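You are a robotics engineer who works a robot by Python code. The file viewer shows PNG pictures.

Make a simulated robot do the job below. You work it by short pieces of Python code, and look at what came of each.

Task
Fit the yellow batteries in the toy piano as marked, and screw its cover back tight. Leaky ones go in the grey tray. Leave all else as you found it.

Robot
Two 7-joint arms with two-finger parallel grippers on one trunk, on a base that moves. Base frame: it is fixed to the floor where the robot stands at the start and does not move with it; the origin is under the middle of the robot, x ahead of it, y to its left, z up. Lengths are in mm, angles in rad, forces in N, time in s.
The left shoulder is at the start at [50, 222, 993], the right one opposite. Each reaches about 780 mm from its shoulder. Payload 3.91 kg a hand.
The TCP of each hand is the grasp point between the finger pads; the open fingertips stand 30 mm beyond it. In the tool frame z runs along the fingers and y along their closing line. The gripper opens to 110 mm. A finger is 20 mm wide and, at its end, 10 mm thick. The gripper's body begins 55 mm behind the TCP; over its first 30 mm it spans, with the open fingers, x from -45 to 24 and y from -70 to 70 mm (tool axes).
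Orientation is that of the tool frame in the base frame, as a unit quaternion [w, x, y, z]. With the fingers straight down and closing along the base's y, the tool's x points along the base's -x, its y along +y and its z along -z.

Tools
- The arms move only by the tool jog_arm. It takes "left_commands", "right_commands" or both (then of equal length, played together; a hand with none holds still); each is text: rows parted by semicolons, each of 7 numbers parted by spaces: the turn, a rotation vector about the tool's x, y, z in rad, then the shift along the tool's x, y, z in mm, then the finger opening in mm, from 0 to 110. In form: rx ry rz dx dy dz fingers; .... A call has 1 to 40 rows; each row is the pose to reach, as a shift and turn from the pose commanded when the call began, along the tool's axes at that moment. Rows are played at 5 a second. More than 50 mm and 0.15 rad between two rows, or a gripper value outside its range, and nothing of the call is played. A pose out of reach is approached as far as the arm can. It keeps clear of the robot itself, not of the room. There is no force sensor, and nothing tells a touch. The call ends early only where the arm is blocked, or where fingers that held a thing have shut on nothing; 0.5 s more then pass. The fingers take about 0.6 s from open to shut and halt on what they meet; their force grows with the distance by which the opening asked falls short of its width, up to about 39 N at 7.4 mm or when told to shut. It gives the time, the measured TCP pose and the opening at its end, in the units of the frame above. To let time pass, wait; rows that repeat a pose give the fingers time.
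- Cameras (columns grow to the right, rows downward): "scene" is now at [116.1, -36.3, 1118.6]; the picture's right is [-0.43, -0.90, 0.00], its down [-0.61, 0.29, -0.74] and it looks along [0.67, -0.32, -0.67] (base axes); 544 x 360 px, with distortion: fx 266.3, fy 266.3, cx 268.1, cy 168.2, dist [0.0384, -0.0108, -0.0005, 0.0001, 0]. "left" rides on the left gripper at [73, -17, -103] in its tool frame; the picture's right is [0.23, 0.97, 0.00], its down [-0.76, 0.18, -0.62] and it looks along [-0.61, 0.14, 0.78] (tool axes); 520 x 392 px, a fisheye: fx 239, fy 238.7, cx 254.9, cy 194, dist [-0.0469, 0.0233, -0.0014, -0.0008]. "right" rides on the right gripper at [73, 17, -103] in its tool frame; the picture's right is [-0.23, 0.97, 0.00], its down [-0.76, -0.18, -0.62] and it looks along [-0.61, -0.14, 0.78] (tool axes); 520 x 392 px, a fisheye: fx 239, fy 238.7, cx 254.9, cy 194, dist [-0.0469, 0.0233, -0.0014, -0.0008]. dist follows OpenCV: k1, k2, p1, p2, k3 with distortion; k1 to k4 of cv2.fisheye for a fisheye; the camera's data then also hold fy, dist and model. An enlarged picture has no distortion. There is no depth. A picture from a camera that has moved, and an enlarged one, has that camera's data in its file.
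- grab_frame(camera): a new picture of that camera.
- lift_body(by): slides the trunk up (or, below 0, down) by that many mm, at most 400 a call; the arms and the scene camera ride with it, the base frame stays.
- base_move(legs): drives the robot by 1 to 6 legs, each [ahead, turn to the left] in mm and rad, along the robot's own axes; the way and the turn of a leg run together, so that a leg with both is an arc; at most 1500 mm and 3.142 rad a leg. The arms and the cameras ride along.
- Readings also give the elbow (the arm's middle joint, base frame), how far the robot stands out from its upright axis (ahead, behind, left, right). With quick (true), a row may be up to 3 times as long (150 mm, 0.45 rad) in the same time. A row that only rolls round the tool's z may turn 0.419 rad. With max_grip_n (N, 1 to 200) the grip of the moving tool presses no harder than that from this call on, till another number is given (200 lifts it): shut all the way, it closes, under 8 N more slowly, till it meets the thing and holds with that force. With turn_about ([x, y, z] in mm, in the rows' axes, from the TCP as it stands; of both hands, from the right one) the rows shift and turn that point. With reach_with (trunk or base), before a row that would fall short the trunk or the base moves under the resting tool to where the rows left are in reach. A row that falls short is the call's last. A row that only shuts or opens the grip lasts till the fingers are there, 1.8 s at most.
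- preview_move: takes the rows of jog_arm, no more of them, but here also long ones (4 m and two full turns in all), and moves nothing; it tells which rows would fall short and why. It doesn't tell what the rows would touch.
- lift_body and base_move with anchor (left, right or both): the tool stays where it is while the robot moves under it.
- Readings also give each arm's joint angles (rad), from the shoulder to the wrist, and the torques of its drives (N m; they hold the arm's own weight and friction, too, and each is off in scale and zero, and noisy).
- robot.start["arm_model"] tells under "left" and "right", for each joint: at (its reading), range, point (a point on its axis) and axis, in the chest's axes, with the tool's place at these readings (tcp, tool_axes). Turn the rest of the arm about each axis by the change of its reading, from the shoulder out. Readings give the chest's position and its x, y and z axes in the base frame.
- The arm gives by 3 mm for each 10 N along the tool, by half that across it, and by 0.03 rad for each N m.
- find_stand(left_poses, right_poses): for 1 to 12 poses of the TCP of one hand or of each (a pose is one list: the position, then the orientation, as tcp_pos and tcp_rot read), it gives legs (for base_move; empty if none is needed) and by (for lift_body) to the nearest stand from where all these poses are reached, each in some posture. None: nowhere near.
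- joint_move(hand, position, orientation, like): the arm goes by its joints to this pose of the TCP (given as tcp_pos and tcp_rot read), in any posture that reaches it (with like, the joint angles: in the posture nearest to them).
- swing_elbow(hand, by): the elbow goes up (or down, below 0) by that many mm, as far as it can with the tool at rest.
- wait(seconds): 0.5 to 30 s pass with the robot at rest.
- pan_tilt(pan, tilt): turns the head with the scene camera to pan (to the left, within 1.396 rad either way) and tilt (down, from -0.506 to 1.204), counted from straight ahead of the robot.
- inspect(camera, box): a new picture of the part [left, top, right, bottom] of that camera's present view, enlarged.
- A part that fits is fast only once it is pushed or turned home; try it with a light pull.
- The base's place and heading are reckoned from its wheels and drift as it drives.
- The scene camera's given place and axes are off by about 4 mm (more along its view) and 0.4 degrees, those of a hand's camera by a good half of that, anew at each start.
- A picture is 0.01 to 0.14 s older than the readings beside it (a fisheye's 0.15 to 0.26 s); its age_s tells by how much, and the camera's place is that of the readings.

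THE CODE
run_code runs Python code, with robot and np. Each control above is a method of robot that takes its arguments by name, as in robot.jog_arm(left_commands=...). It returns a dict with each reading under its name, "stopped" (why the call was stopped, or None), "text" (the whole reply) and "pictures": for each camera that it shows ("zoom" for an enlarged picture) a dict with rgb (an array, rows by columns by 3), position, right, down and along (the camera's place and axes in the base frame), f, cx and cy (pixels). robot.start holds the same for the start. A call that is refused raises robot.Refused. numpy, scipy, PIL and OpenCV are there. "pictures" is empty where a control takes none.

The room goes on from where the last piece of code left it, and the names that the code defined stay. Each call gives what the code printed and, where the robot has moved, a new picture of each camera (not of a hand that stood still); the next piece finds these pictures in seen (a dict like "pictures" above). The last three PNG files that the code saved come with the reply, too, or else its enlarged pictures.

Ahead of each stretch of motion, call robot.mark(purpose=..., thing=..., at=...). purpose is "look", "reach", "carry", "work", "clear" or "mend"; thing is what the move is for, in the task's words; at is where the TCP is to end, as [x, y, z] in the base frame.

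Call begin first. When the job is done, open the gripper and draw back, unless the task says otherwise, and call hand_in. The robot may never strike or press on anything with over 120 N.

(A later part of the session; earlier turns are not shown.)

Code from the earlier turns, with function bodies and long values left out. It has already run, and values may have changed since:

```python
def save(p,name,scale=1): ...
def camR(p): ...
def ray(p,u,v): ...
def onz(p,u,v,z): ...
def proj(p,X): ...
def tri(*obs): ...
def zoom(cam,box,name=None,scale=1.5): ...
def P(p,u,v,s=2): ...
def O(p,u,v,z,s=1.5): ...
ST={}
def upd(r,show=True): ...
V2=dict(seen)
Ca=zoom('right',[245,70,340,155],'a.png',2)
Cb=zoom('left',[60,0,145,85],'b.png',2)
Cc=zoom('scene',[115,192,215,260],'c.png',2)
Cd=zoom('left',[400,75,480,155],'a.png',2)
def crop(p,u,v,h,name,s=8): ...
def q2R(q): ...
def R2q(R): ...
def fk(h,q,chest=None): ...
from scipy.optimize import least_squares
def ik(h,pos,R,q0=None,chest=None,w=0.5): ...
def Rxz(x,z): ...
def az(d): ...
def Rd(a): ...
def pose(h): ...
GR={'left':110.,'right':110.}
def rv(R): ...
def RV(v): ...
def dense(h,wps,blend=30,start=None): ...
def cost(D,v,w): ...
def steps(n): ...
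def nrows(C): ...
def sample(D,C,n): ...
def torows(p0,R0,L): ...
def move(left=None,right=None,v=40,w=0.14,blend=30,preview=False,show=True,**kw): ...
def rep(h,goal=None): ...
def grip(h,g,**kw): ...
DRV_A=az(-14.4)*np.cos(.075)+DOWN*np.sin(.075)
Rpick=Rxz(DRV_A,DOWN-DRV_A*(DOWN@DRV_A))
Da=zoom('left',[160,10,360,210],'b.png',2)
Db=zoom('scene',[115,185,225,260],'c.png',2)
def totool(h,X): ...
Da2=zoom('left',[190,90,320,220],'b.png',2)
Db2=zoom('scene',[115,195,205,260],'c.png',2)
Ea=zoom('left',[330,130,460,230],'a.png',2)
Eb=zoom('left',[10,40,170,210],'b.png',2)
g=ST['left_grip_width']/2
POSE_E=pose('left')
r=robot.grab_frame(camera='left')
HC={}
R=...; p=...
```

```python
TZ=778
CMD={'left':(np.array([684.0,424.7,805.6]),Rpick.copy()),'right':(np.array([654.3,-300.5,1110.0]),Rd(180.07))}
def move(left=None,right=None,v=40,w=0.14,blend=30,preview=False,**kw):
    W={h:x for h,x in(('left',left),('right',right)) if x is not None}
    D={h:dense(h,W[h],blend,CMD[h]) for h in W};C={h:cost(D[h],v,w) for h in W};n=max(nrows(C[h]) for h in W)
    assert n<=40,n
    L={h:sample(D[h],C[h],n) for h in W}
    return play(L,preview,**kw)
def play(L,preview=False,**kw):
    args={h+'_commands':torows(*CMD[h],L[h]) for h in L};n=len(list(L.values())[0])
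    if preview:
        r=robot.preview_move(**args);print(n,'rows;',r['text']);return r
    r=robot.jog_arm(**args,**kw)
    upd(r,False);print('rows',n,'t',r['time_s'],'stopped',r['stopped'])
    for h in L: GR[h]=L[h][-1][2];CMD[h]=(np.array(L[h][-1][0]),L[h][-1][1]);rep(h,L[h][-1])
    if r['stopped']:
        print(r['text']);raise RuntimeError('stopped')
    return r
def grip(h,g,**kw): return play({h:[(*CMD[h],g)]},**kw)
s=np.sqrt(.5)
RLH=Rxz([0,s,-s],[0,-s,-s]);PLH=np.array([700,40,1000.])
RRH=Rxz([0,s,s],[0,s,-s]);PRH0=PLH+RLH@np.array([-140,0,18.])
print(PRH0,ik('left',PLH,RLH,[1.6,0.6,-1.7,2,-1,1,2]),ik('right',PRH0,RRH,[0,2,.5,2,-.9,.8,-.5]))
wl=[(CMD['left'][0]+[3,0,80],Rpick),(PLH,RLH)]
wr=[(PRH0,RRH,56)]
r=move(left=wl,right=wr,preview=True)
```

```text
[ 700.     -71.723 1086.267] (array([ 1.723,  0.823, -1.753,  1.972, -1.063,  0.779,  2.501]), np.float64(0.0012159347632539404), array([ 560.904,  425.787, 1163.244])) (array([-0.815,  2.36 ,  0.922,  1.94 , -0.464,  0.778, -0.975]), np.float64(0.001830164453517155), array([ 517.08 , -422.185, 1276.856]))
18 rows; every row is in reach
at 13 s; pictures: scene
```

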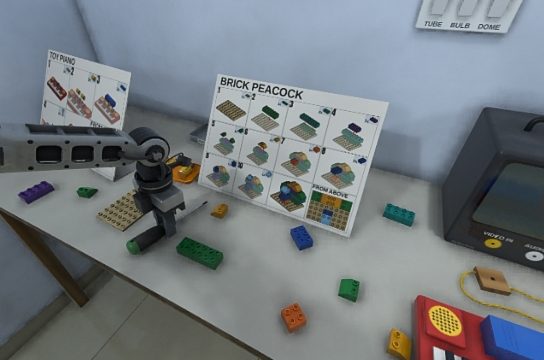

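```python
PRH0=PLH+RLH@np.array([-145,0,18.])
robot.mark(purpose='carry',thing='screwdriver',at=PLH.tolist())
r=move(left=wl,right=[(PRH0,RRH,56)])
Ka=zoom('scene',[30,100,140,182],'a.png',2)
Kb=zoom('scene',[140,115,230,190],'b.png',2)
S3=robot.grab_frame(camera='scene')['pictures']['scene']
upd(robot.pan_tilt(pan=-0.35,tilt=0.85))
```

```text
rows 18 t 17.1 stopped stopped in row 18 (left hand): the held thing left the tool; the commanded pose is now the measured one
left [ 700.5   43.1 1000.7] z [-0.012 -0.705 -0.709] xaz 88.5 g 0.0 
  q [1.714, 0.833, -1.733, 1.969, -1.056, 0.808, 2.477] tau [11.38, -1.19, 7.13, 0.04, 0.47, -0.5, -0.26] elb [561.4, 426.8, 1160.9] chest [298.4, -1.2, 1132.4]
  err [0.5 3.1 0.7] [ 0.003 -0.004 -0.021]
right [ 700.5  -77.8 1089.9] z [-0.009  0.703 -0.712] xaz 91.4 g 56.9 
  q [-0.681, 2.423, 0.752, 1.932, -0.269, 0.775, -1.157] tau [10.84, 1.85, 5.51, -2.0, 0.34, -0.19, -0.05] elb [507.6, -406.9, 1303.5] chest [298.4, -1.2, 1132.4]
  err [ 0.5   -2.542  0.097] [-0.006 -0.006  0.019]
time_s: 17.1
left_tcp_pos: [700.5, 43.1, 1000.7]
left_tcp_rot: [0.268, 0.661, 0.646, -0.271]
left_grip_width: 0.0
left_joint angles: [1.714, 0.833, -1.733, 1.969, -1.056, 0.808, 2.477]
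left_joint torques: [11.38, -1.19, 7.13, 0.04, 0.47, -0.5, -0.26]
left_elbow: [561.4, 426.8, 1160.9]
right_tcp_pos: [700.5, -77.8, 1089.9]
right_tcp_rot: [-0.269, 0.647, 0.661, 0.268]
right_grip_width: 56.9
right_joint angles: [-0.681, 2.423, 0.752, 1.932, -0.269, 0.775, -1.157]
right_joint torques: [10.84, 1.85, 5.51, -2.0, 0.34, -0.19, -0.05]
right_elbow: [507.6, -406.9, 1303.5]
left joints allow a turn about the tool's z of: [5.585, -1.396]
right joints allow a turn about the tool's z of: [4.363, -2.269]
trunk travel left (down, up): [-374.0, 108.0]
robot x, y, heading: [300.0, -0.6, 0.002]
stands out: [460.0, 293.0, 492.0, 481.0]
chest position: [298.4, -1.2, 1132.4]
chest axes: [[1.0, 0.001, 0.0001], [-0.001, 1.0, -0.0001], [-0.0001, 0.0001, 1.0]]
head pan, tilt: [0.449, 0.649]
stopped in row 18 (left hand): the held thing left the tool; the commanded pose is now the measured one
Traceback (most recent call last):
  File "code22", line 3, in <module>
    r=move(left=wl,right=[(PRH0,RRH,56)])
  File "code21", line 8, in move
    return play(L,preview,**kw)
  File "code21", line 17, in play
    print(r['text']);raise RuntimeError('stopped')
                     ^^^^^^^^^^^^^^^^^^^^^^^^^^^^^
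RuntimeError: stopped
at 17 s; pictures: scene, right, left
```

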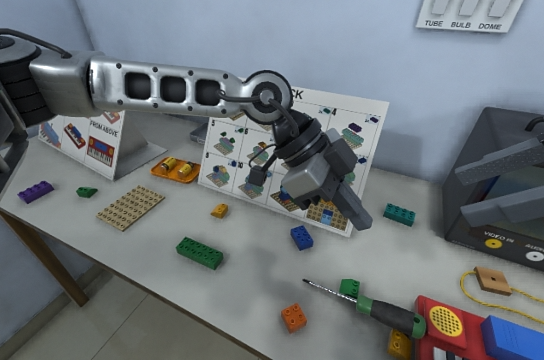

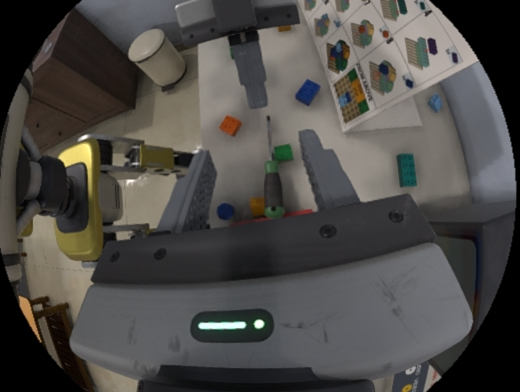

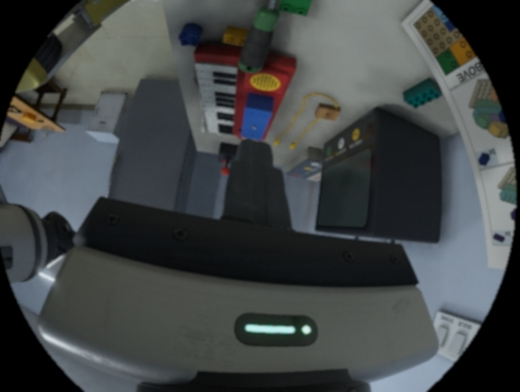

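```python
import time
time.sleep(2.5)
F={c:robot.grab_frame(camera=c)['pictures'][c] for c in('scene','left','right')}
save(F['scene'],'a.png',2.5);save(F['right'],'b.png',2);save(F['left'],'c.png',2)
```

```text
at 17 s; pictures: a.png, b.png, c.png
```

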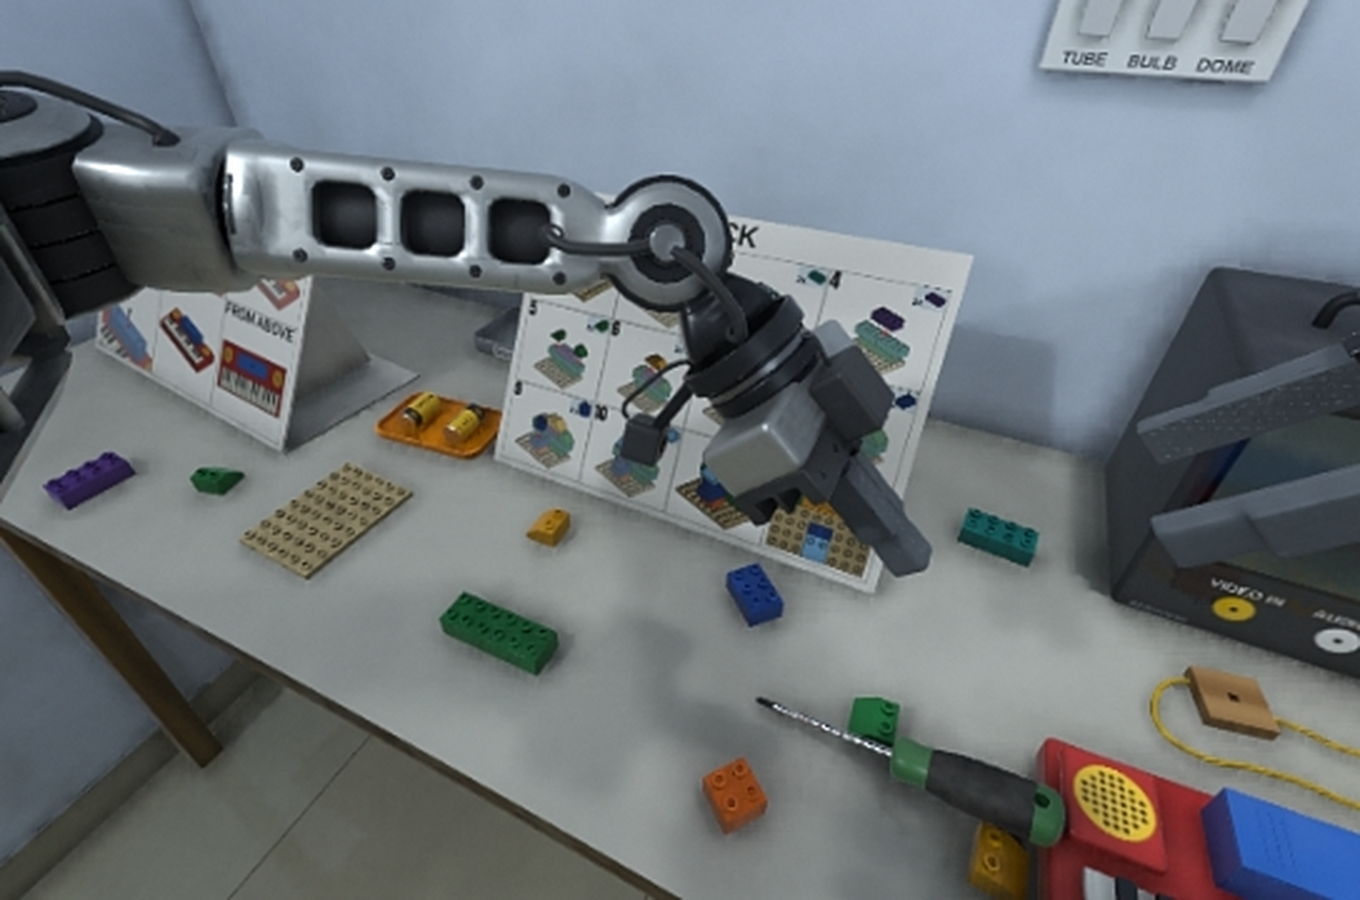

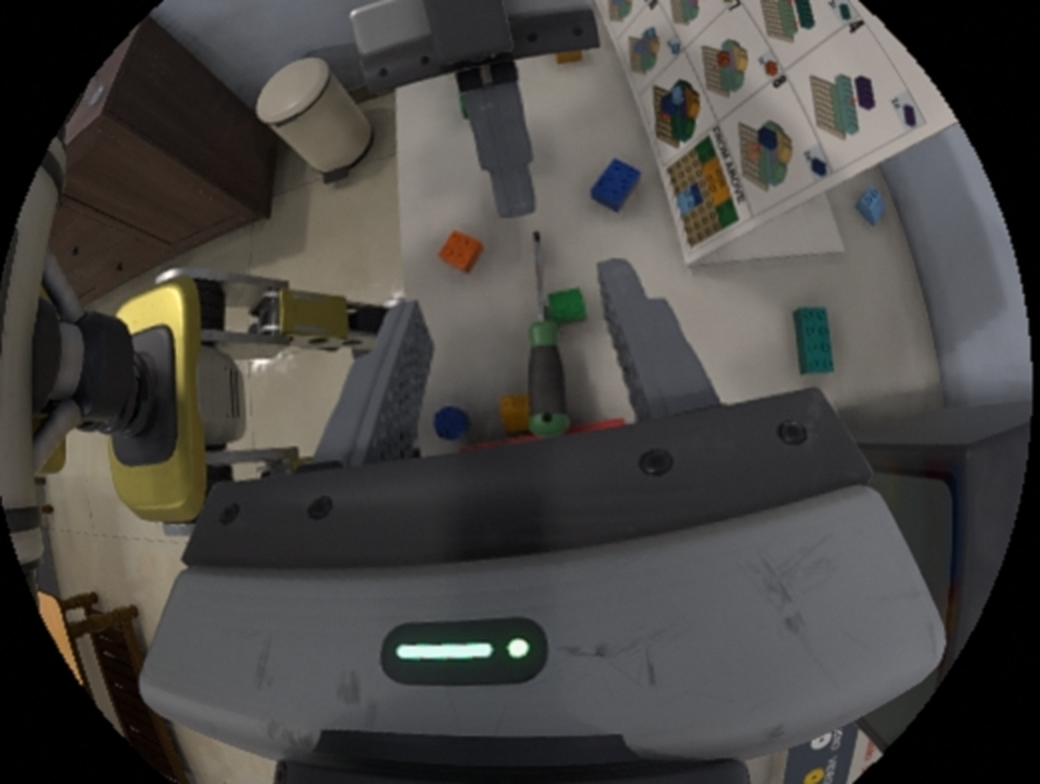

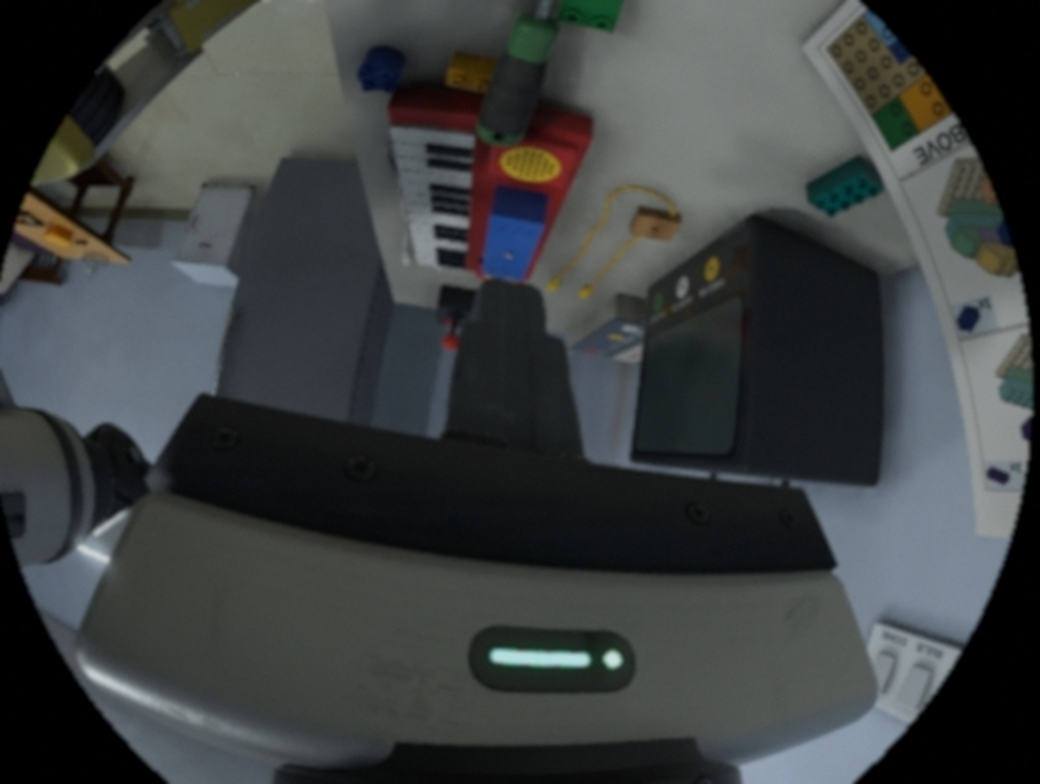

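```python
Fa=zoom('scene',[295,255,440,358],'a.png',2)
Fb=zoom('right',[215,108,330,225],'b.png',2)
Fc=zoom('left',[205,0,325,100],'c.png',2)
```

```text
at 17 s; pictures: a.png, b.png, c.png
```

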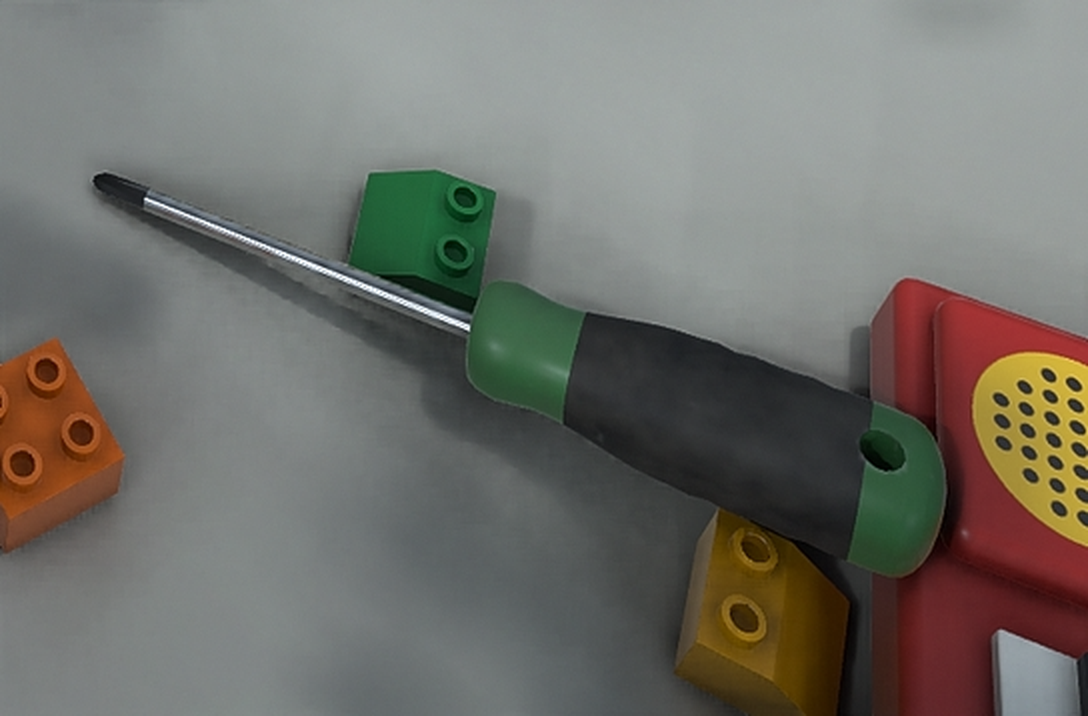

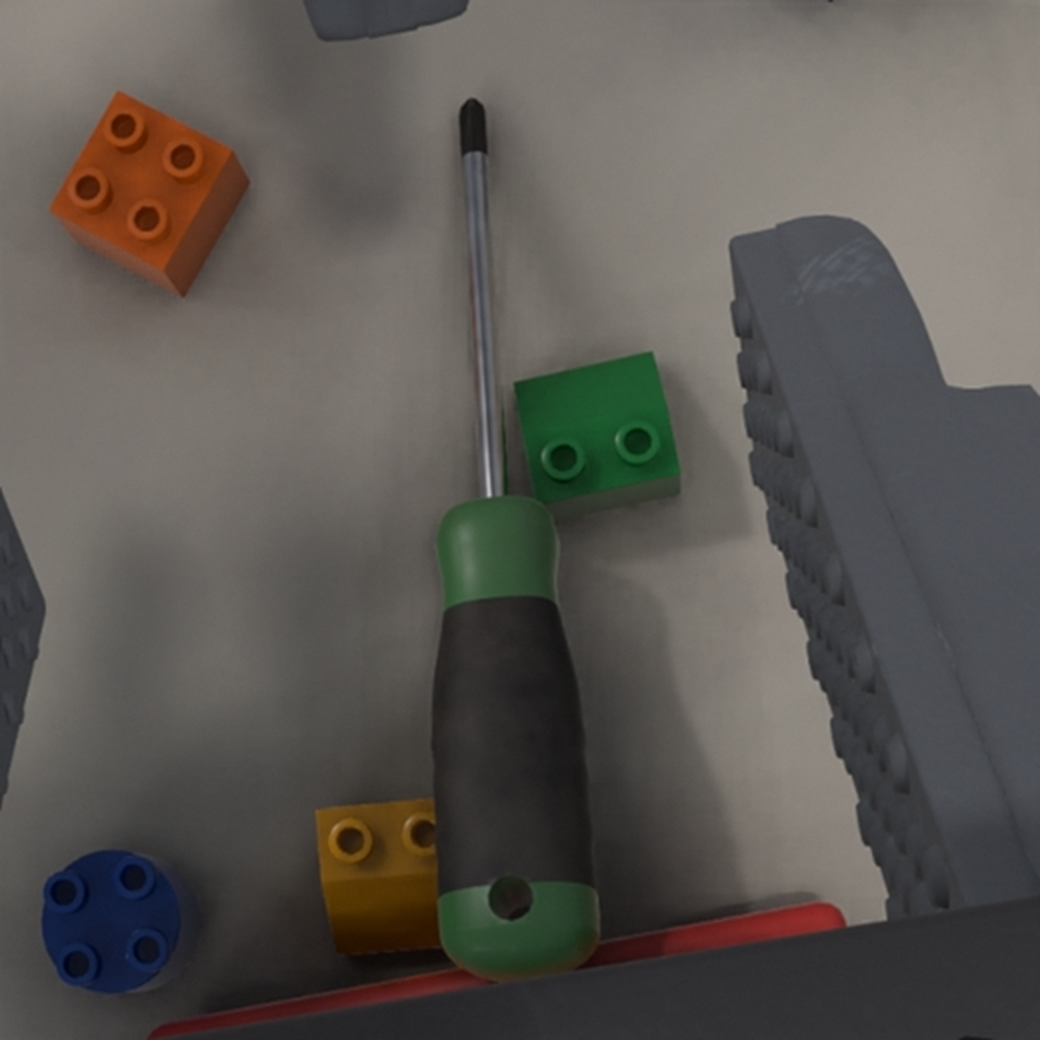

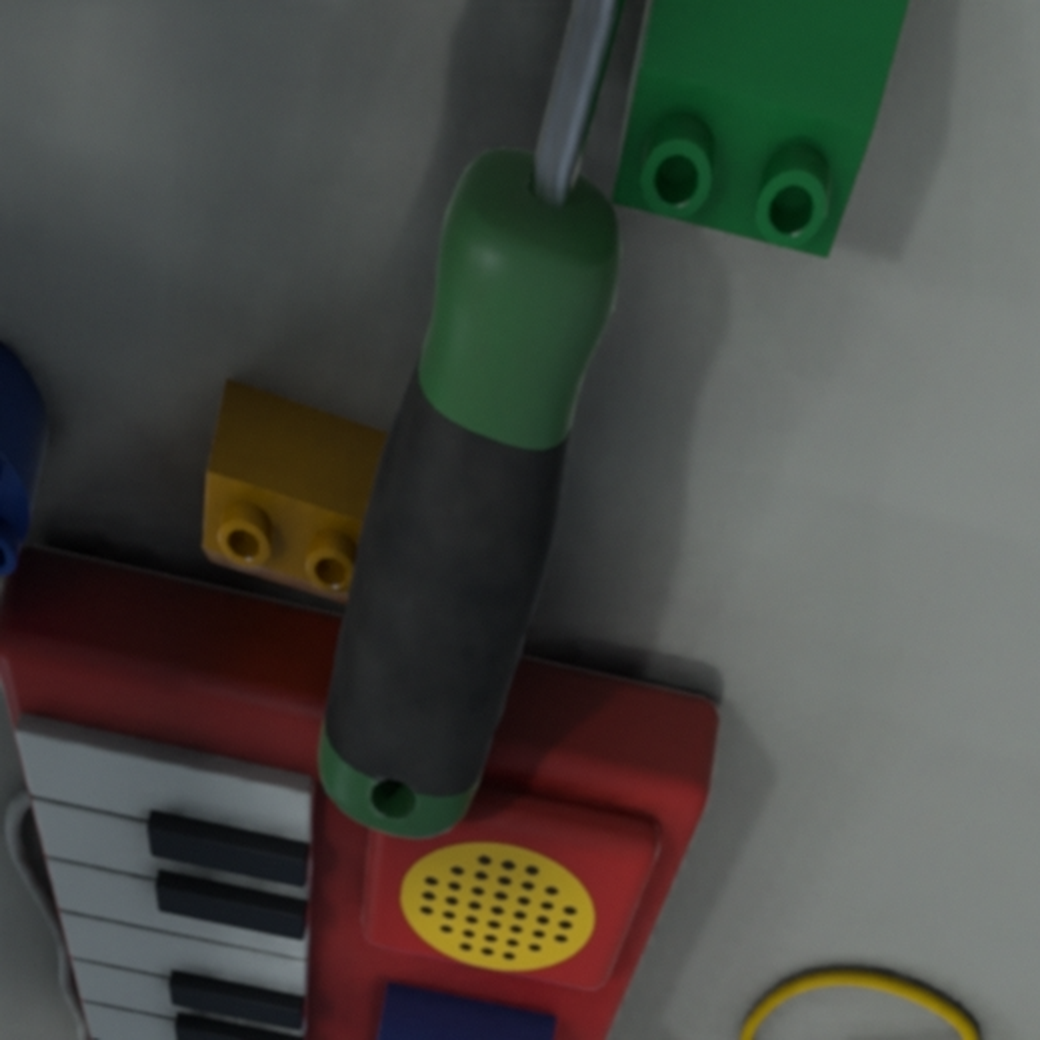

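```python
pts={}
for nm,obs in dict(tip=[(Fa,93,180),(Fb,472,99)],black=[(Fa,146,199),(Fb,475,153)],hole=[(Fa,882,451),(Fb,510,898),(Fc,393,798)],
   hole2=[(Fb,510,898),(Fc,393,798)],
   gst1=[(Fa,455,253),(Fb,563,458),(Fc,676,180)],gst1b=[(Fb,563,458),(Fc,676,180)],gst2=[(Fb,637,441),(Fc,792,209)],yst1=[(Fb,350,839),(Fc,243,540)],yst2=[(Fb,426,831),(Fc,331,570)],yst1c=[(Fa,744,615),(Fb,350,839)],
   ost=[(Fa,81,433),(Fb,147,218)]).items():
    X,e=tri(*[P(*o) for o in obs]);pts[nm]=X;print(nm,X,e)
def plane(p,a,b,s=2):
    o,d1=ray(*P(p,*a,s));_,d2=ray(*P(p,*b,s));n=np.cross(d1,d2);return o,n/np.linalg.norm(n)
pl=[plane(Fa,(146,199),(862,480)),plane(Fb,(475,153),(519,925)),plane(Fc,(553,197),(400,765))]
N=np.array([n for o,n in pl]);ax=np.linalg.svd(N)[2][-1];ax*=np.sign(ax[1])
A=np.vstack([N,[0,1,0]]);b=np.r_[[o@n for o,n in pl],-60];c=np.linalg.lstsq(A,b,rcond=None)[0]
print('axis',ax,np.degrees(np.arctan2(ax[1],ax[0])),np.degrees(np.arcsin(ax[2])),c,A@c-b)
def along(p,u,v,c,ax,s=2):
    o,d=ray(*P(p,u,v,s));M=np.array([ax,-d]).T;t=np.linalg.lstsq(M,o-c,rcond=None)[0];return t[0],np.linalg.norm(c+ax*t[0]-o-d*t[1])
tb=along(Fb,520,978,c,ax)[0];print('butt',c+ax*tb,'tip',along(Fb,472,99,c,ax)[0]-tb,'root',along(Fb,493,497,c,ax)[0]-tb,along(Fc,553,197,c,ax)[0]-tb)
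g=Fb['rgb'].astype(float)[:,:,0]
for v in range(252,488,8):
    row=g[v,205:315];d=np.gradient(row);l=np.argmin(d[:40])+205;r_=np.argmax(d[60:])+265
    t,_=along(Fb,(l+r_)/2,v,c,ax,1);print(round(t-tb,1),round(along(Fb,l,v,c,ax,1)[1]+along(Fb,r_,v,c,ax,1)[1],1),end=' | ')
BUTT=c+ax*tb;AX=ax
```

```text
tip [703.019 102.692 776.391] [1.7, 1.7]
black [701.734  87.505 780.774] [2.05, 2.05]
hole [686.153 -83.192 831.643] [1.01, 2.3, 1.47]
hole2 [686.614 -82.539 832.777] [1.78, 1.78]
gst1 [709.175   8.37  803.307] [1.43, 2.67, 1.59]
gst1b [709.715   8.745 805.207] [1.94, 1.94]
gst2 [725.609   9.442 805.122] [1.89, 1.89]
yst1 [652.911 -63.941 805.202] [1.91, 1.91]
yst2 [669.058 -64.857 805.615] [2.07, 2.07]
yst1c [653.725 -64.869 801.395] [1.32, 1.32]
ost [627.776  80.281 799.307] [1.75, 1.75]
axis [ 0.08   0.977 -0.198] 85.31240234583066 -11.411103651264932 [689.273 -59.998 808.292] [ 0.339  0.977 -1.269  0.002]
butt [686.16  -97.974 815.982] tip 207.97419189663424 root 106.37180045772891 96.09493600083184
104.5 19.9 | 100.8 23.8 | 97.0 25.4 | 93.2 24.9 | 89.5 24.0 | 85.8 23.5 | 82.1 23.5 | 78.4 25.1 | 74.7 26.3 | 71.1 27.5 | 67.5 29.1 | 63.8 30.3 | 60.3 30.6 | 56.7 31.4 | 53.1 31.3 | 49.6 32.1 | 46.1 31.6 | 42.6 32.3 | 39.1 31.8 | 35.6 31.8 | 32.3 36.6 | 28.9 37.0 | 25.4 31.5 | 22.0 31.9 | 18.7 8.6 | 14.9 21.5 | 11.9 30.8 | 8.6 30.7 | 5.2 27.4 | 1.9 22.5 |
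at 17 s; pictures: none, as the robot has not moved
```

```python
G1=zoom('right',[85,190,185,290],'a.png',2)
G2=zoom('right',[310,170,440,270],'b.png',2)
G3=zoom('right',[165,105,365,215],'c.png',2)
print(ST['right_grip_width'])
```

```text
56.9
at 17 s; pictures: a.png, b.png, c.png
```

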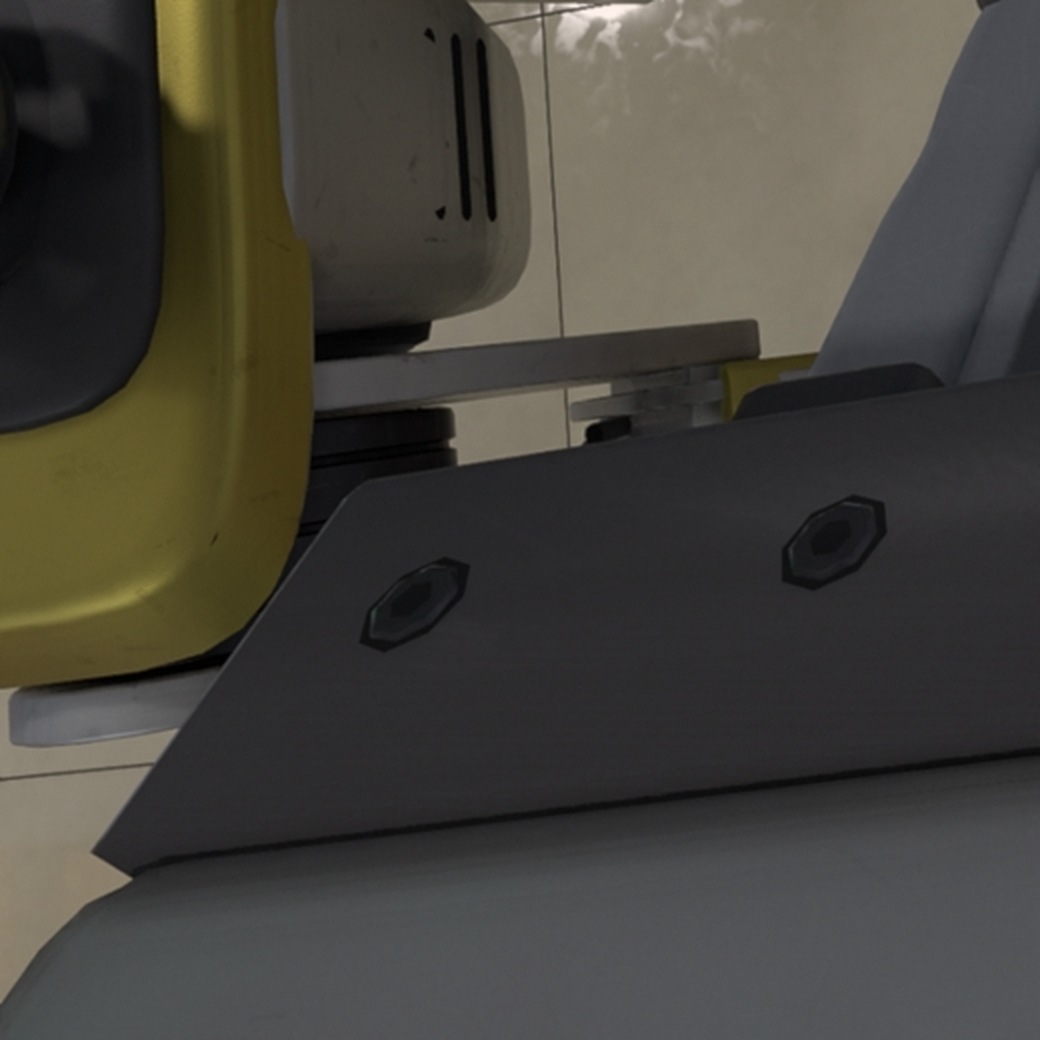

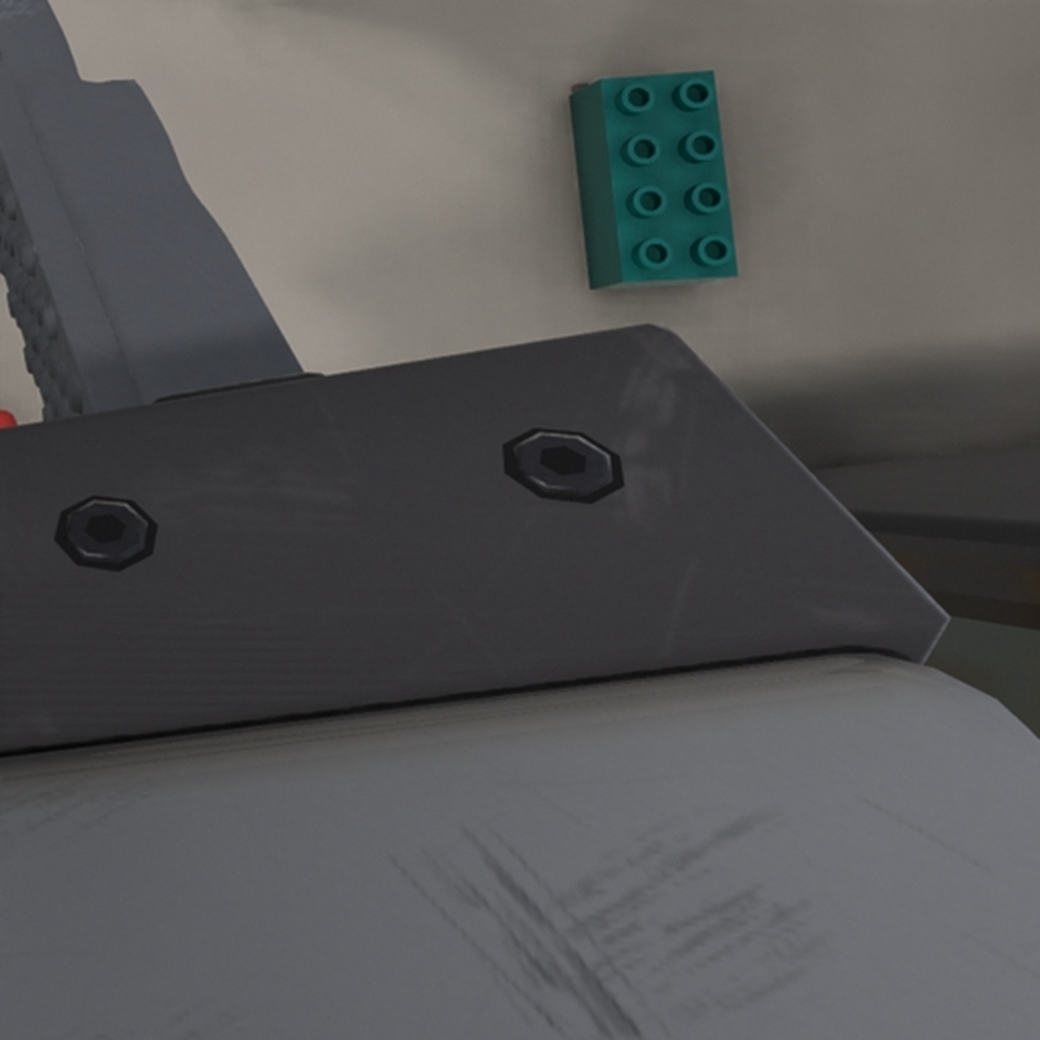

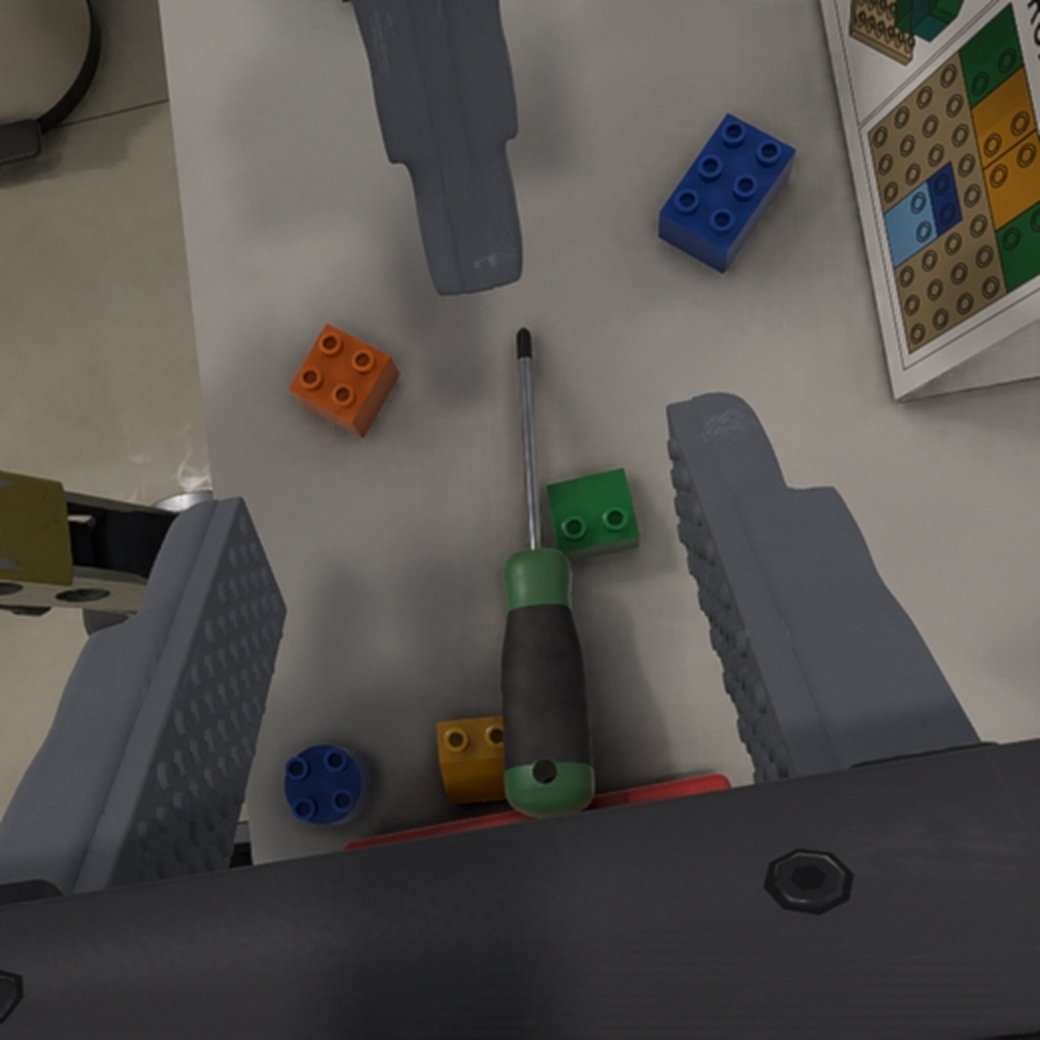

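```python
H1=zoom('left',[70,170,200,270],'a.png',2)
H2=zoom('left',[325,200,425,300],'b.png',2)
H3=zoom('left',[205,125,305,225],'c.png',2)
```

```text
at 17 s; pictures: a.png, b.png, c.png
```

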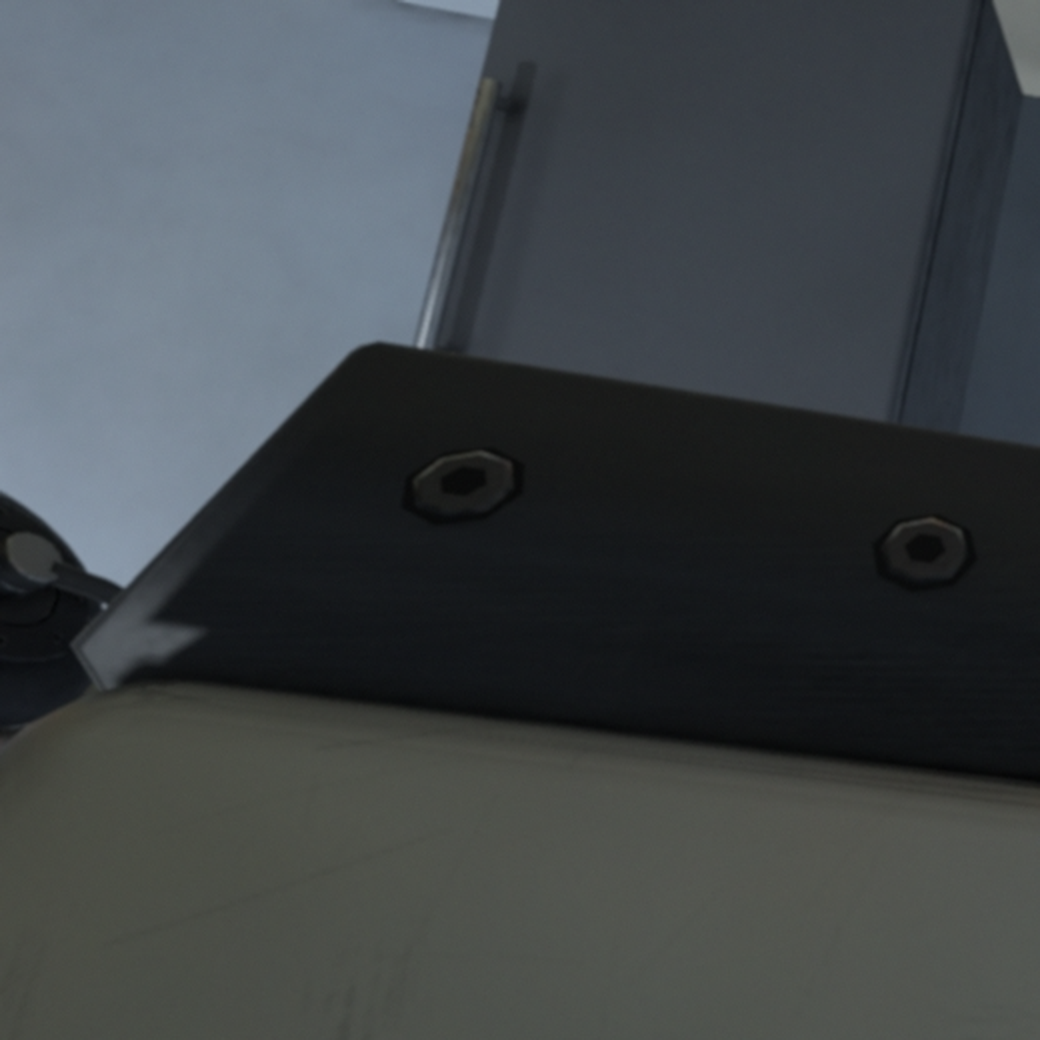

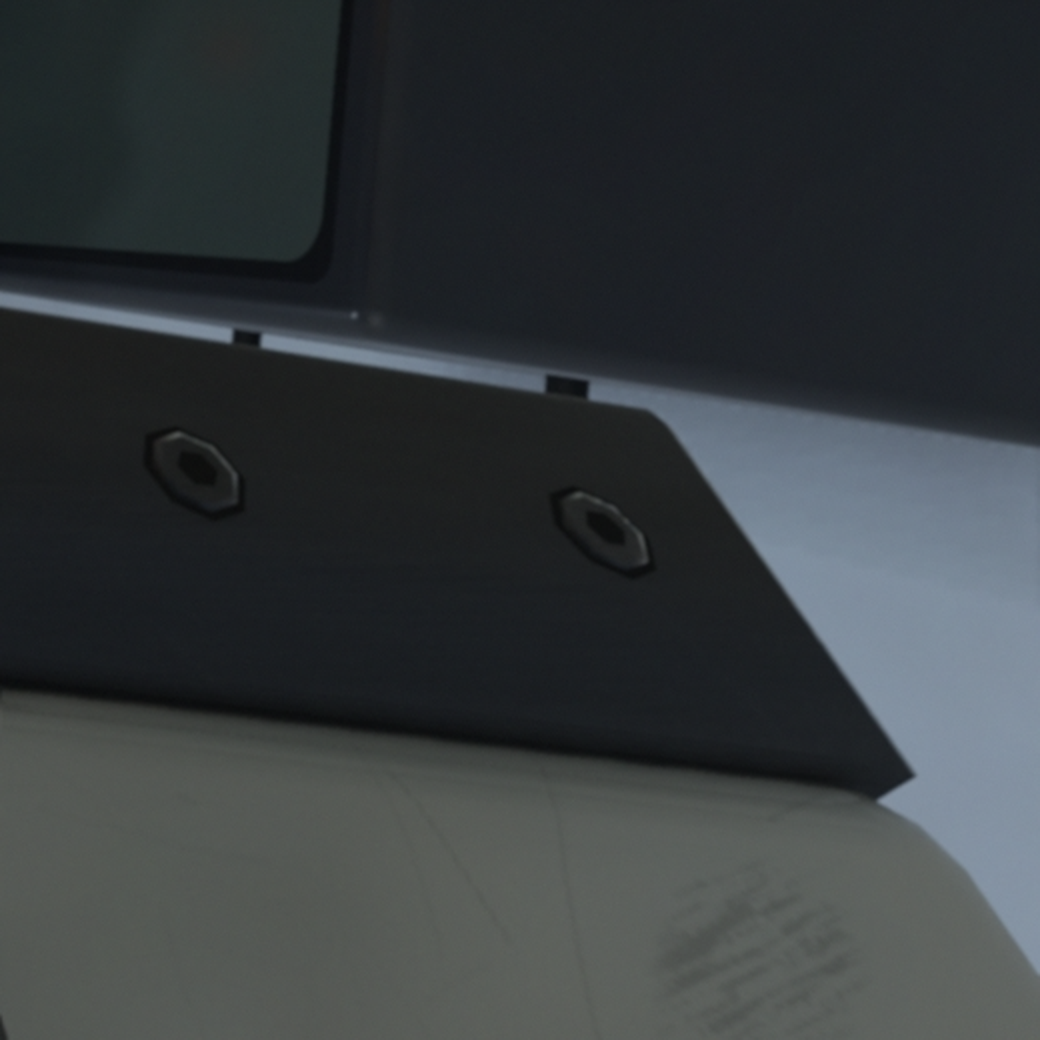

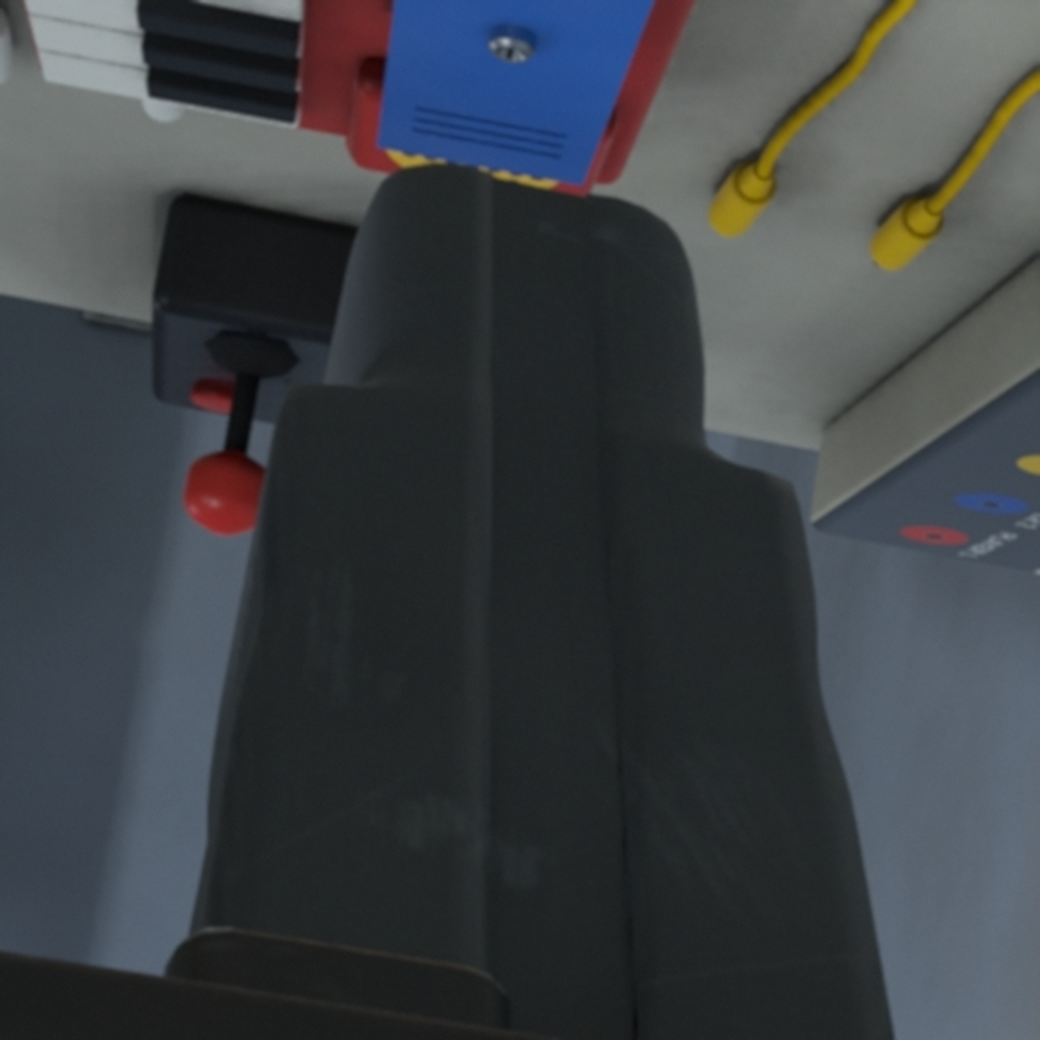

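```python
def orth(M):
    U,_,Vt=np.linalg.svd(M);return U@Vt
NOM={'left':(np.array([73,-17,-103.]),orth(np.array([[.227,.974,0],[-.7615,.1775,-.6234],[-.607,.1415,.782]]).T)),
     'right':(np.array([73,17,-103.]),orth(np.array([[-.227,.974,0],[-.7615,-.1775,-.6234],[-.607,-.1415,.782]]).T))}
def tag(p,cam,R0,view): p['cam']=cam;p['R0']=orth(R0);p['view']=view;p['raw']=(np.array(p['position'],float),camR(p))
for p_ in(G1,G2,G3,Fb): tag(p_,'right',camR(F['right']),'Fr')
for p_ in(H1,H2,H3,Fc): tag(p_,'left',camR(F['left']),'Fl')
tag(Fa,'scene',camR(F['scene']),'Fs')
tag(Ca,'right',camR(V2['right']),'Vr');tag(Cb,'left',camR(V2['left']),'Vl');tag(Cd,'left',camR(V2['left']),'Vl');tag(Cc,'scene',camR(V2['scene']),'Vs')
tag(Da,'left',Rxz(DRV_A,[-0.068,0.021,-0.997])@NOM['left'][1],'Dl');tag(Db,'scene',camR(Db),'Ds');tag(Db2,'scene',camR(Db2),'Es')
for p_ in(Ea,Eb,Da2): tag(p_,'left',POSE_E[1]@NOM['left'][1],'El')
def dcam(p,u,v,s=2):
    _,u,v=P(p,u,v,s);d=p['R0'].T@p['raw'][1]@np.array([(u-p['cx'])/p['f'],(v-p['cy'])/p['f'],1]);return d/np.linalg.norm(d)
TOBS=[('s2',-1,G1,414,605),('s1',-1,G1,834,542),('s1',1,G2,106,533),('s2',1,G2,563,466),('c',-1,G1,92,852),('c',1,G2,951,618),
      ('s2',-1,H1,463,487),('s1',-1,H1,924,553),('s1',1,H2,194,473),('s2',1,H2,603,532),('c',-1,H1,71,647),('c',1,H2,915,775),
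      ('f',-28.45,G3,243,497),('f',28.45,G3,666,405),('fb',-28.45,G3,287,607),('f',0,H3,492,176),('f',-28.4,Da,319,740),('f',28.4,Da,660,812),('fb',28.4,Da,626,903)]
WOBS={'screw':[(Ca,473,598),(Cb,749,784),(H3,511,49)],
 'c1':[(Ca,18,573),(Cb,514,650),(H3,378,147)],'c2':[(Ca,91,822),(Cb,586,816),(H3,585,184)],'c3':[(Ca,922,608),(Cb,962,898)],'c4':[(Ca,909,326),(Cb,940,755)],
 'gb1':[(Cc,756,468),(Cd,282,521),(Da,760,730),(Db,690,492),(Ea,118,541),(Db2,822,458)],
 'gb2':[(Cc,654,582),(Cd,359,419),(Da,739,846),(Db,595,595),(Ea,60,710),(Db2,713,577)],
 'gb3':[(Cd,44,447),(Ea,885,538),(Db,1044,647)],
 'pl1':[(Cc,490,44),(Cd,406,821),(Eb,556,636)],'pl2':[(Cd,547,869),(Eb,161,617)],'pl3':[(Cc,101,354),(Cd,706,532),(Da,132,832),(Db,93,386),(Db2,137,338)],
 'hole0':[(Cc,202,510),(Cd,706,377),(Da,410,975),(Db,183,529)],'blk0':[(Cc,935,127),(Cd,123,818),(Da,633,72),(Db,849,182)],
 'tip':[(Fa,93,180),(Fb,472,99)],'black':[(Fa,146,199),(Fb,475,153)],'hole':[(Fa,882,451),(Fb,510,898),(Fc,393,798)],
 'gst1':[(Fa,455,253),(Fb,563,458),(Fc,676,180)],'gst2':[(Fa,464,198),(Fb,637,441),(Fc,792,209)],'yst1':[(Fa,744,615),(Fb,350,839),(Fc,243,540)],'yst2':[(Fa,755,547),(Fb,426,831),(Fc,331,570)],'ost':[(Fa,81,433),(Fb,147,218)]}
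CAMS=['left','right','scene']
def bundle(extra=None):
    views=sorted({o[0]['view'] for v in WOBS.values() for o in v});names=list(WOBS)
    X0=np.array([tri(*[P(*o) for o in WOBS[n]])[0] for n in names])
    TD=[dcam(o[2],o[3],o[4]) for o in TOBS];WD={n:[dcam(*o) for o in WOBS[n]] for n in names}
    g0=np.array([20,30,55,-62, 20,62,-80, 9.5,0.])
    def unpack(x):
        return x[:18].reshape(3,6),x[18:27],x[27:27+6*len(views)].reshape(-1,6),x[27+6*len(views):].reshape(-1,3)
    def f(x):
        c,g,vv,X=unpack(x);res=[];Rc=[RV(k[3:]) for k in c];Rv=[RV(k[3:]) for k in vv]
        for i in range(3):
            k=1 if i==2 else .55;res+=list(c[i]/(k*np.array([3,3,5,.006,.006,.006])))
        res+=[(g[7]-9.7)/.5,g[8]/.5]
        res+=list((vv/np.array([.7,.7,.7,.0015,.0015,.0015])).ravel())
        for o,d in zip(TOBS,TD):
            k,sg,p=o[:3];i=CAMS.index(p['cam'])
            Y={'s1':[g[0],sg*g[1],g[3]],'s2':[g[0],sg*g[2],g[3]],'c':[g[4],sg*g[5],g[6]],'f':[g[7],sg+np.sign(sg)*g[8],30],'fb':[-g[7],sg+np.sign(sg)*g[8],30]}[k]
            t,R=NOM[p['cam']];y=Rc[i].T@(R.T@(np.array(Y)-t)-c[i,:3]);res+=list((y/np.linalg.norm(y)-d)/(.001 if k[0]!='f' else .002 if p is not Da else .004))
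        for n,Xn in zip(names,X):
            for o,d in zip(WOBS[n],WD[n]):
                p=o[0];i=CAMS.index(p['cam']);j=views.index(p['view'])
                y=Rc[i].T@(p['R0'].T@Rv[j].T@(Xn-p['raw'][0]-vv[j,:3])-c[i,:3]);res+=list((y/np.linalg.norm(y)-d)/.001)
        return np.array(res)
    s=least_squares(f,np.r_[np.zeros(18),g0,np.zeros(6*len(views)),X0.ravel()],x_scale='jac')
    c,g,vv,X=unpack(s.x);sd=np.sqrt(np.diag(np.linalg.inv(s.jac.T@s.jac)))
    print('chi2',2*s.cost,len(s.fun),len(s.x));print(c*[1,1,1,1e3,1e3,1e3]);print(sd[:18].reshape(3,6)*[1,1,1,1e3,1e3,1e3]);print(g)
    for v_,k in zip(views,vv): print(v_,k*[1,1,1,1e3,1e3,1e3])
    return dict(zip(CAMS,c)),dict(zip(names,X))
COR,WP=bundle()
for n in WP: print(n,WP[n])
```

```text
chi2 112.30434512583095 338 150
[[ 0.992  1.395 -0.654 -0.469  4.901  3.995]
 [-1.072  2.327 -0.977  0.926  0.771 -3.428]
 [-0.968 -0.675 -0.643  3.305  2.115  0.295]]
[[0.245 0.312 0.849 1.878 1.44  0.819]
 [0.278 0.345 0.855 2.036 1.733 0.859]
 [1.783 1.852 1.621 3.31  2.714 2.741]]
[ 25.184  24.093  43.941 -65.476  24.561  52.905 -75.003   9.499   0.816]
Dl [ 0.737 -0.362  0.688 -0.194 -0.585 -0.361]
Ds [-0.014  0.162 -0.135 -0.063  0.126  0.301]
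El [-0.173  0.296 -0.431 -0.146  0.051  0.006]
Es [-0.04  -0.012  0.004  0.034  0.09   0.146]
Fl [-0.396  0.022 -0.32   0.492  0.447 -0.647]
Fr [-0.173  0.152 -0.092  0.052  0.408  0.091]
Fs [ 0.031 -0.143  0.218  0.004 -0.538 -0.711]
Vl [ 0.275 -0.405  0.051 -0.71  -0.224  1.696]
Vr [-0.257  0.245  0.068  0.27   0.36   0.721]
Vs [ 0.011  0.046 -0.05   0.056  0.107  0.148]
screw [ 720.184 -252.922  844.377]
c1 [ 700.478 -325.833  841.037]
c2 [ 746.397 -324.035  840.725]
c3 [ 739.838 -179.157  840.893]
c4 [ 694.462 -180.68   839.458]
gb1 [676.205 361.056 798.844]
gb2 [645.068 360.816 799.203]
gb3 [676.013 265.933 799.304]
pl1 [756.156 512.019 789.414]
pl2 [760.531 596.249 786.735]
pl3 [644.233 517.941 788.935]
hole0 [613.237 444.885 811.516]
blk0 [781.778 398.313 786.818]
tip [702.122 101.118 781.096]
black [700.913  86.099 785.352]
hole [687.219 -83.987 831.797]
gst1 [710.181   8.041 803.84 ]
gst2 [726.21    8.883 803.916]
yst1 [653.353 -65.455 803.995]
yst2 [669.464 -66.411 804.203]
ost [627.389  78.928 803.156]
at 17 s; pictures: none, as the robot has not moved
```

```python
TZ=780
def fix(p):
    c=COR[p['cam']];R0=p['R0'];p['position']=p['raw'][0]+R0@c[:3];R=R0@RV(c[3:])@R0.T@p['raw'][1]
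    p['right'],p['down'],p['along']=R.T;return p
MAIN={}
def frame(cam,name=None,scale=2):
    p=robot.grab_frame(camera=cam)['pictures'][cam];tag(p,cam,camR(p),'%s%.1f'%(cam[0],ST['time_s']));fix(p);MAIN[cam]=p
    if name: save(p,name,scale)
    return p
def zoom(cam,box,name=None,scale=2):
    m=frame(cam);H,W=m['rgb'].shape[:2]
    box=[int(max(0,box[0])),int(max(0,box[1])),int(min(W,box[2])),int(min(H,box[3]))]
    z=robot.inspect(camera=cam,box=box)['pictures']['zoom'];tag(z,cam,m['R0'],m['view']);fix(z)
    if name: save(z,name,scale)
    return z
def zoomat(cam,X,h=40,name=None,scale=2):
    m=frame(cam);u,v=proj(m,X)[0];H,W=m['rgb'].shape[:2];hv=h*(.66 if cam=='scene' else 1)
    if cam!='scene':
        v=min(max(v,8),H-8);u=min(max(u,8),W-8);hv=min(hv,v,H-v);h=min(h,u,W-u)
    return zoom(cam,[u-h,v-hv,u+h,v+hv],name,scale)
def campose(p):
    t,R=NOM[p['cam']];Rt=p['R0']@R.T;return p['raw'][0]-Rt@t,Rt
for p_ in(Fa,Fb,Fc,Ca,Cb,Cc,Cd,Da,Db,Ea,Eb,Da2,Db2,G3,H3): fix(p_)
pl=[plane(Fa,(146,199),(862,480)),plane(Fb,(475,153),(519,925)),plane(Fc,(553,197),(400,765))]
N=np.array([n for o,n in pl]);ax=np.linalg.svd(N)[2][-1];ax*=np.sign(ax[1])
A=np.vstack([N,[0,1,0]]);b=np.r_[[o@n for o,n in pl],-60];c=np.linalg.lstsq(A,b,rcond=None)[0]
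print('axis',ax,np.degrees(np.arctan2(ax[1],ax[0])),np.degrees(np.arcsin(ax[2])),c,A@c-b)
tb=along(Fb,520,978,c,ax)[0];BUTT=c+ax*tb;AX=ax;print('butt',BUTT,'tip',along(Fb,472,99,c,ax)[0]-tb,'black',along(Fb,475,153,c,ax)[0]-tb,'root',along(Fb,493,497,c,ax)[0]-tb,along(Fc,553,197,c,ax)[0]-tb)
for t in(45,55,65): print(t,BUTT+AX*t)
print('yellow brick',O(Fb,316,810,799,2),O(Fb,337,953,784,2))
print('width side view',along(Fa,765,360,c,ax),along(Fa,718,510,c,ax))
print(campose(frame('left')),campose(frame('right')))
print('old grasp: hole, black in tool',POSE_E[1].T@(WP['hole0']-POSE_E[0]),POSE_E[1].T@(WP['blk0']-POSE_E[0]))
```

```text
axis [ 0.077  0.979 -0.189] 85.49298291881531 -10.870866258677108 [690.206 -60.    811.066] [-0.188 -0.529  0.691  0.   ]
butt [687.057 -99.954 818.763] tip 205.73229192721138 black 191.3324248456608 root 105.44317411798843 100.36685432248444
45 [690.53  -55.898 810.276]
55 [691.301 -46.108 808.39 ]
65 [692.073 -36.318 806.504]
yellow brick [646.465 -57.98  799.   ] [644.266 -88.718 784.   ]
width side view (np.float64(-1.6987620900884628), np.float64(16.742200460114006)) (np.float64(2.1862483414291676), np.float64(17.69506581496648))
(array([ 700.348,   44.804, 1001.576]), array([[ 0.017,  1.   , -0.01 ],
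       [ 0.709, -0.02 , -0.705],
       [-0.705,  0.005, -0.709]])) (array([ 698.93 ,  -77.856, 1089.695]), array([[-0.018,  1.   , -0.009],
       [ 0.712,  0.019,  0.702],
       [ 0.702,  0.006, -0.712]]))
old grasp: hole, black in tool [-75.535  -2.948   4.108] [100.621   1.377  15.745]
at 17 s; pictures: none, as the robot has not moved
```

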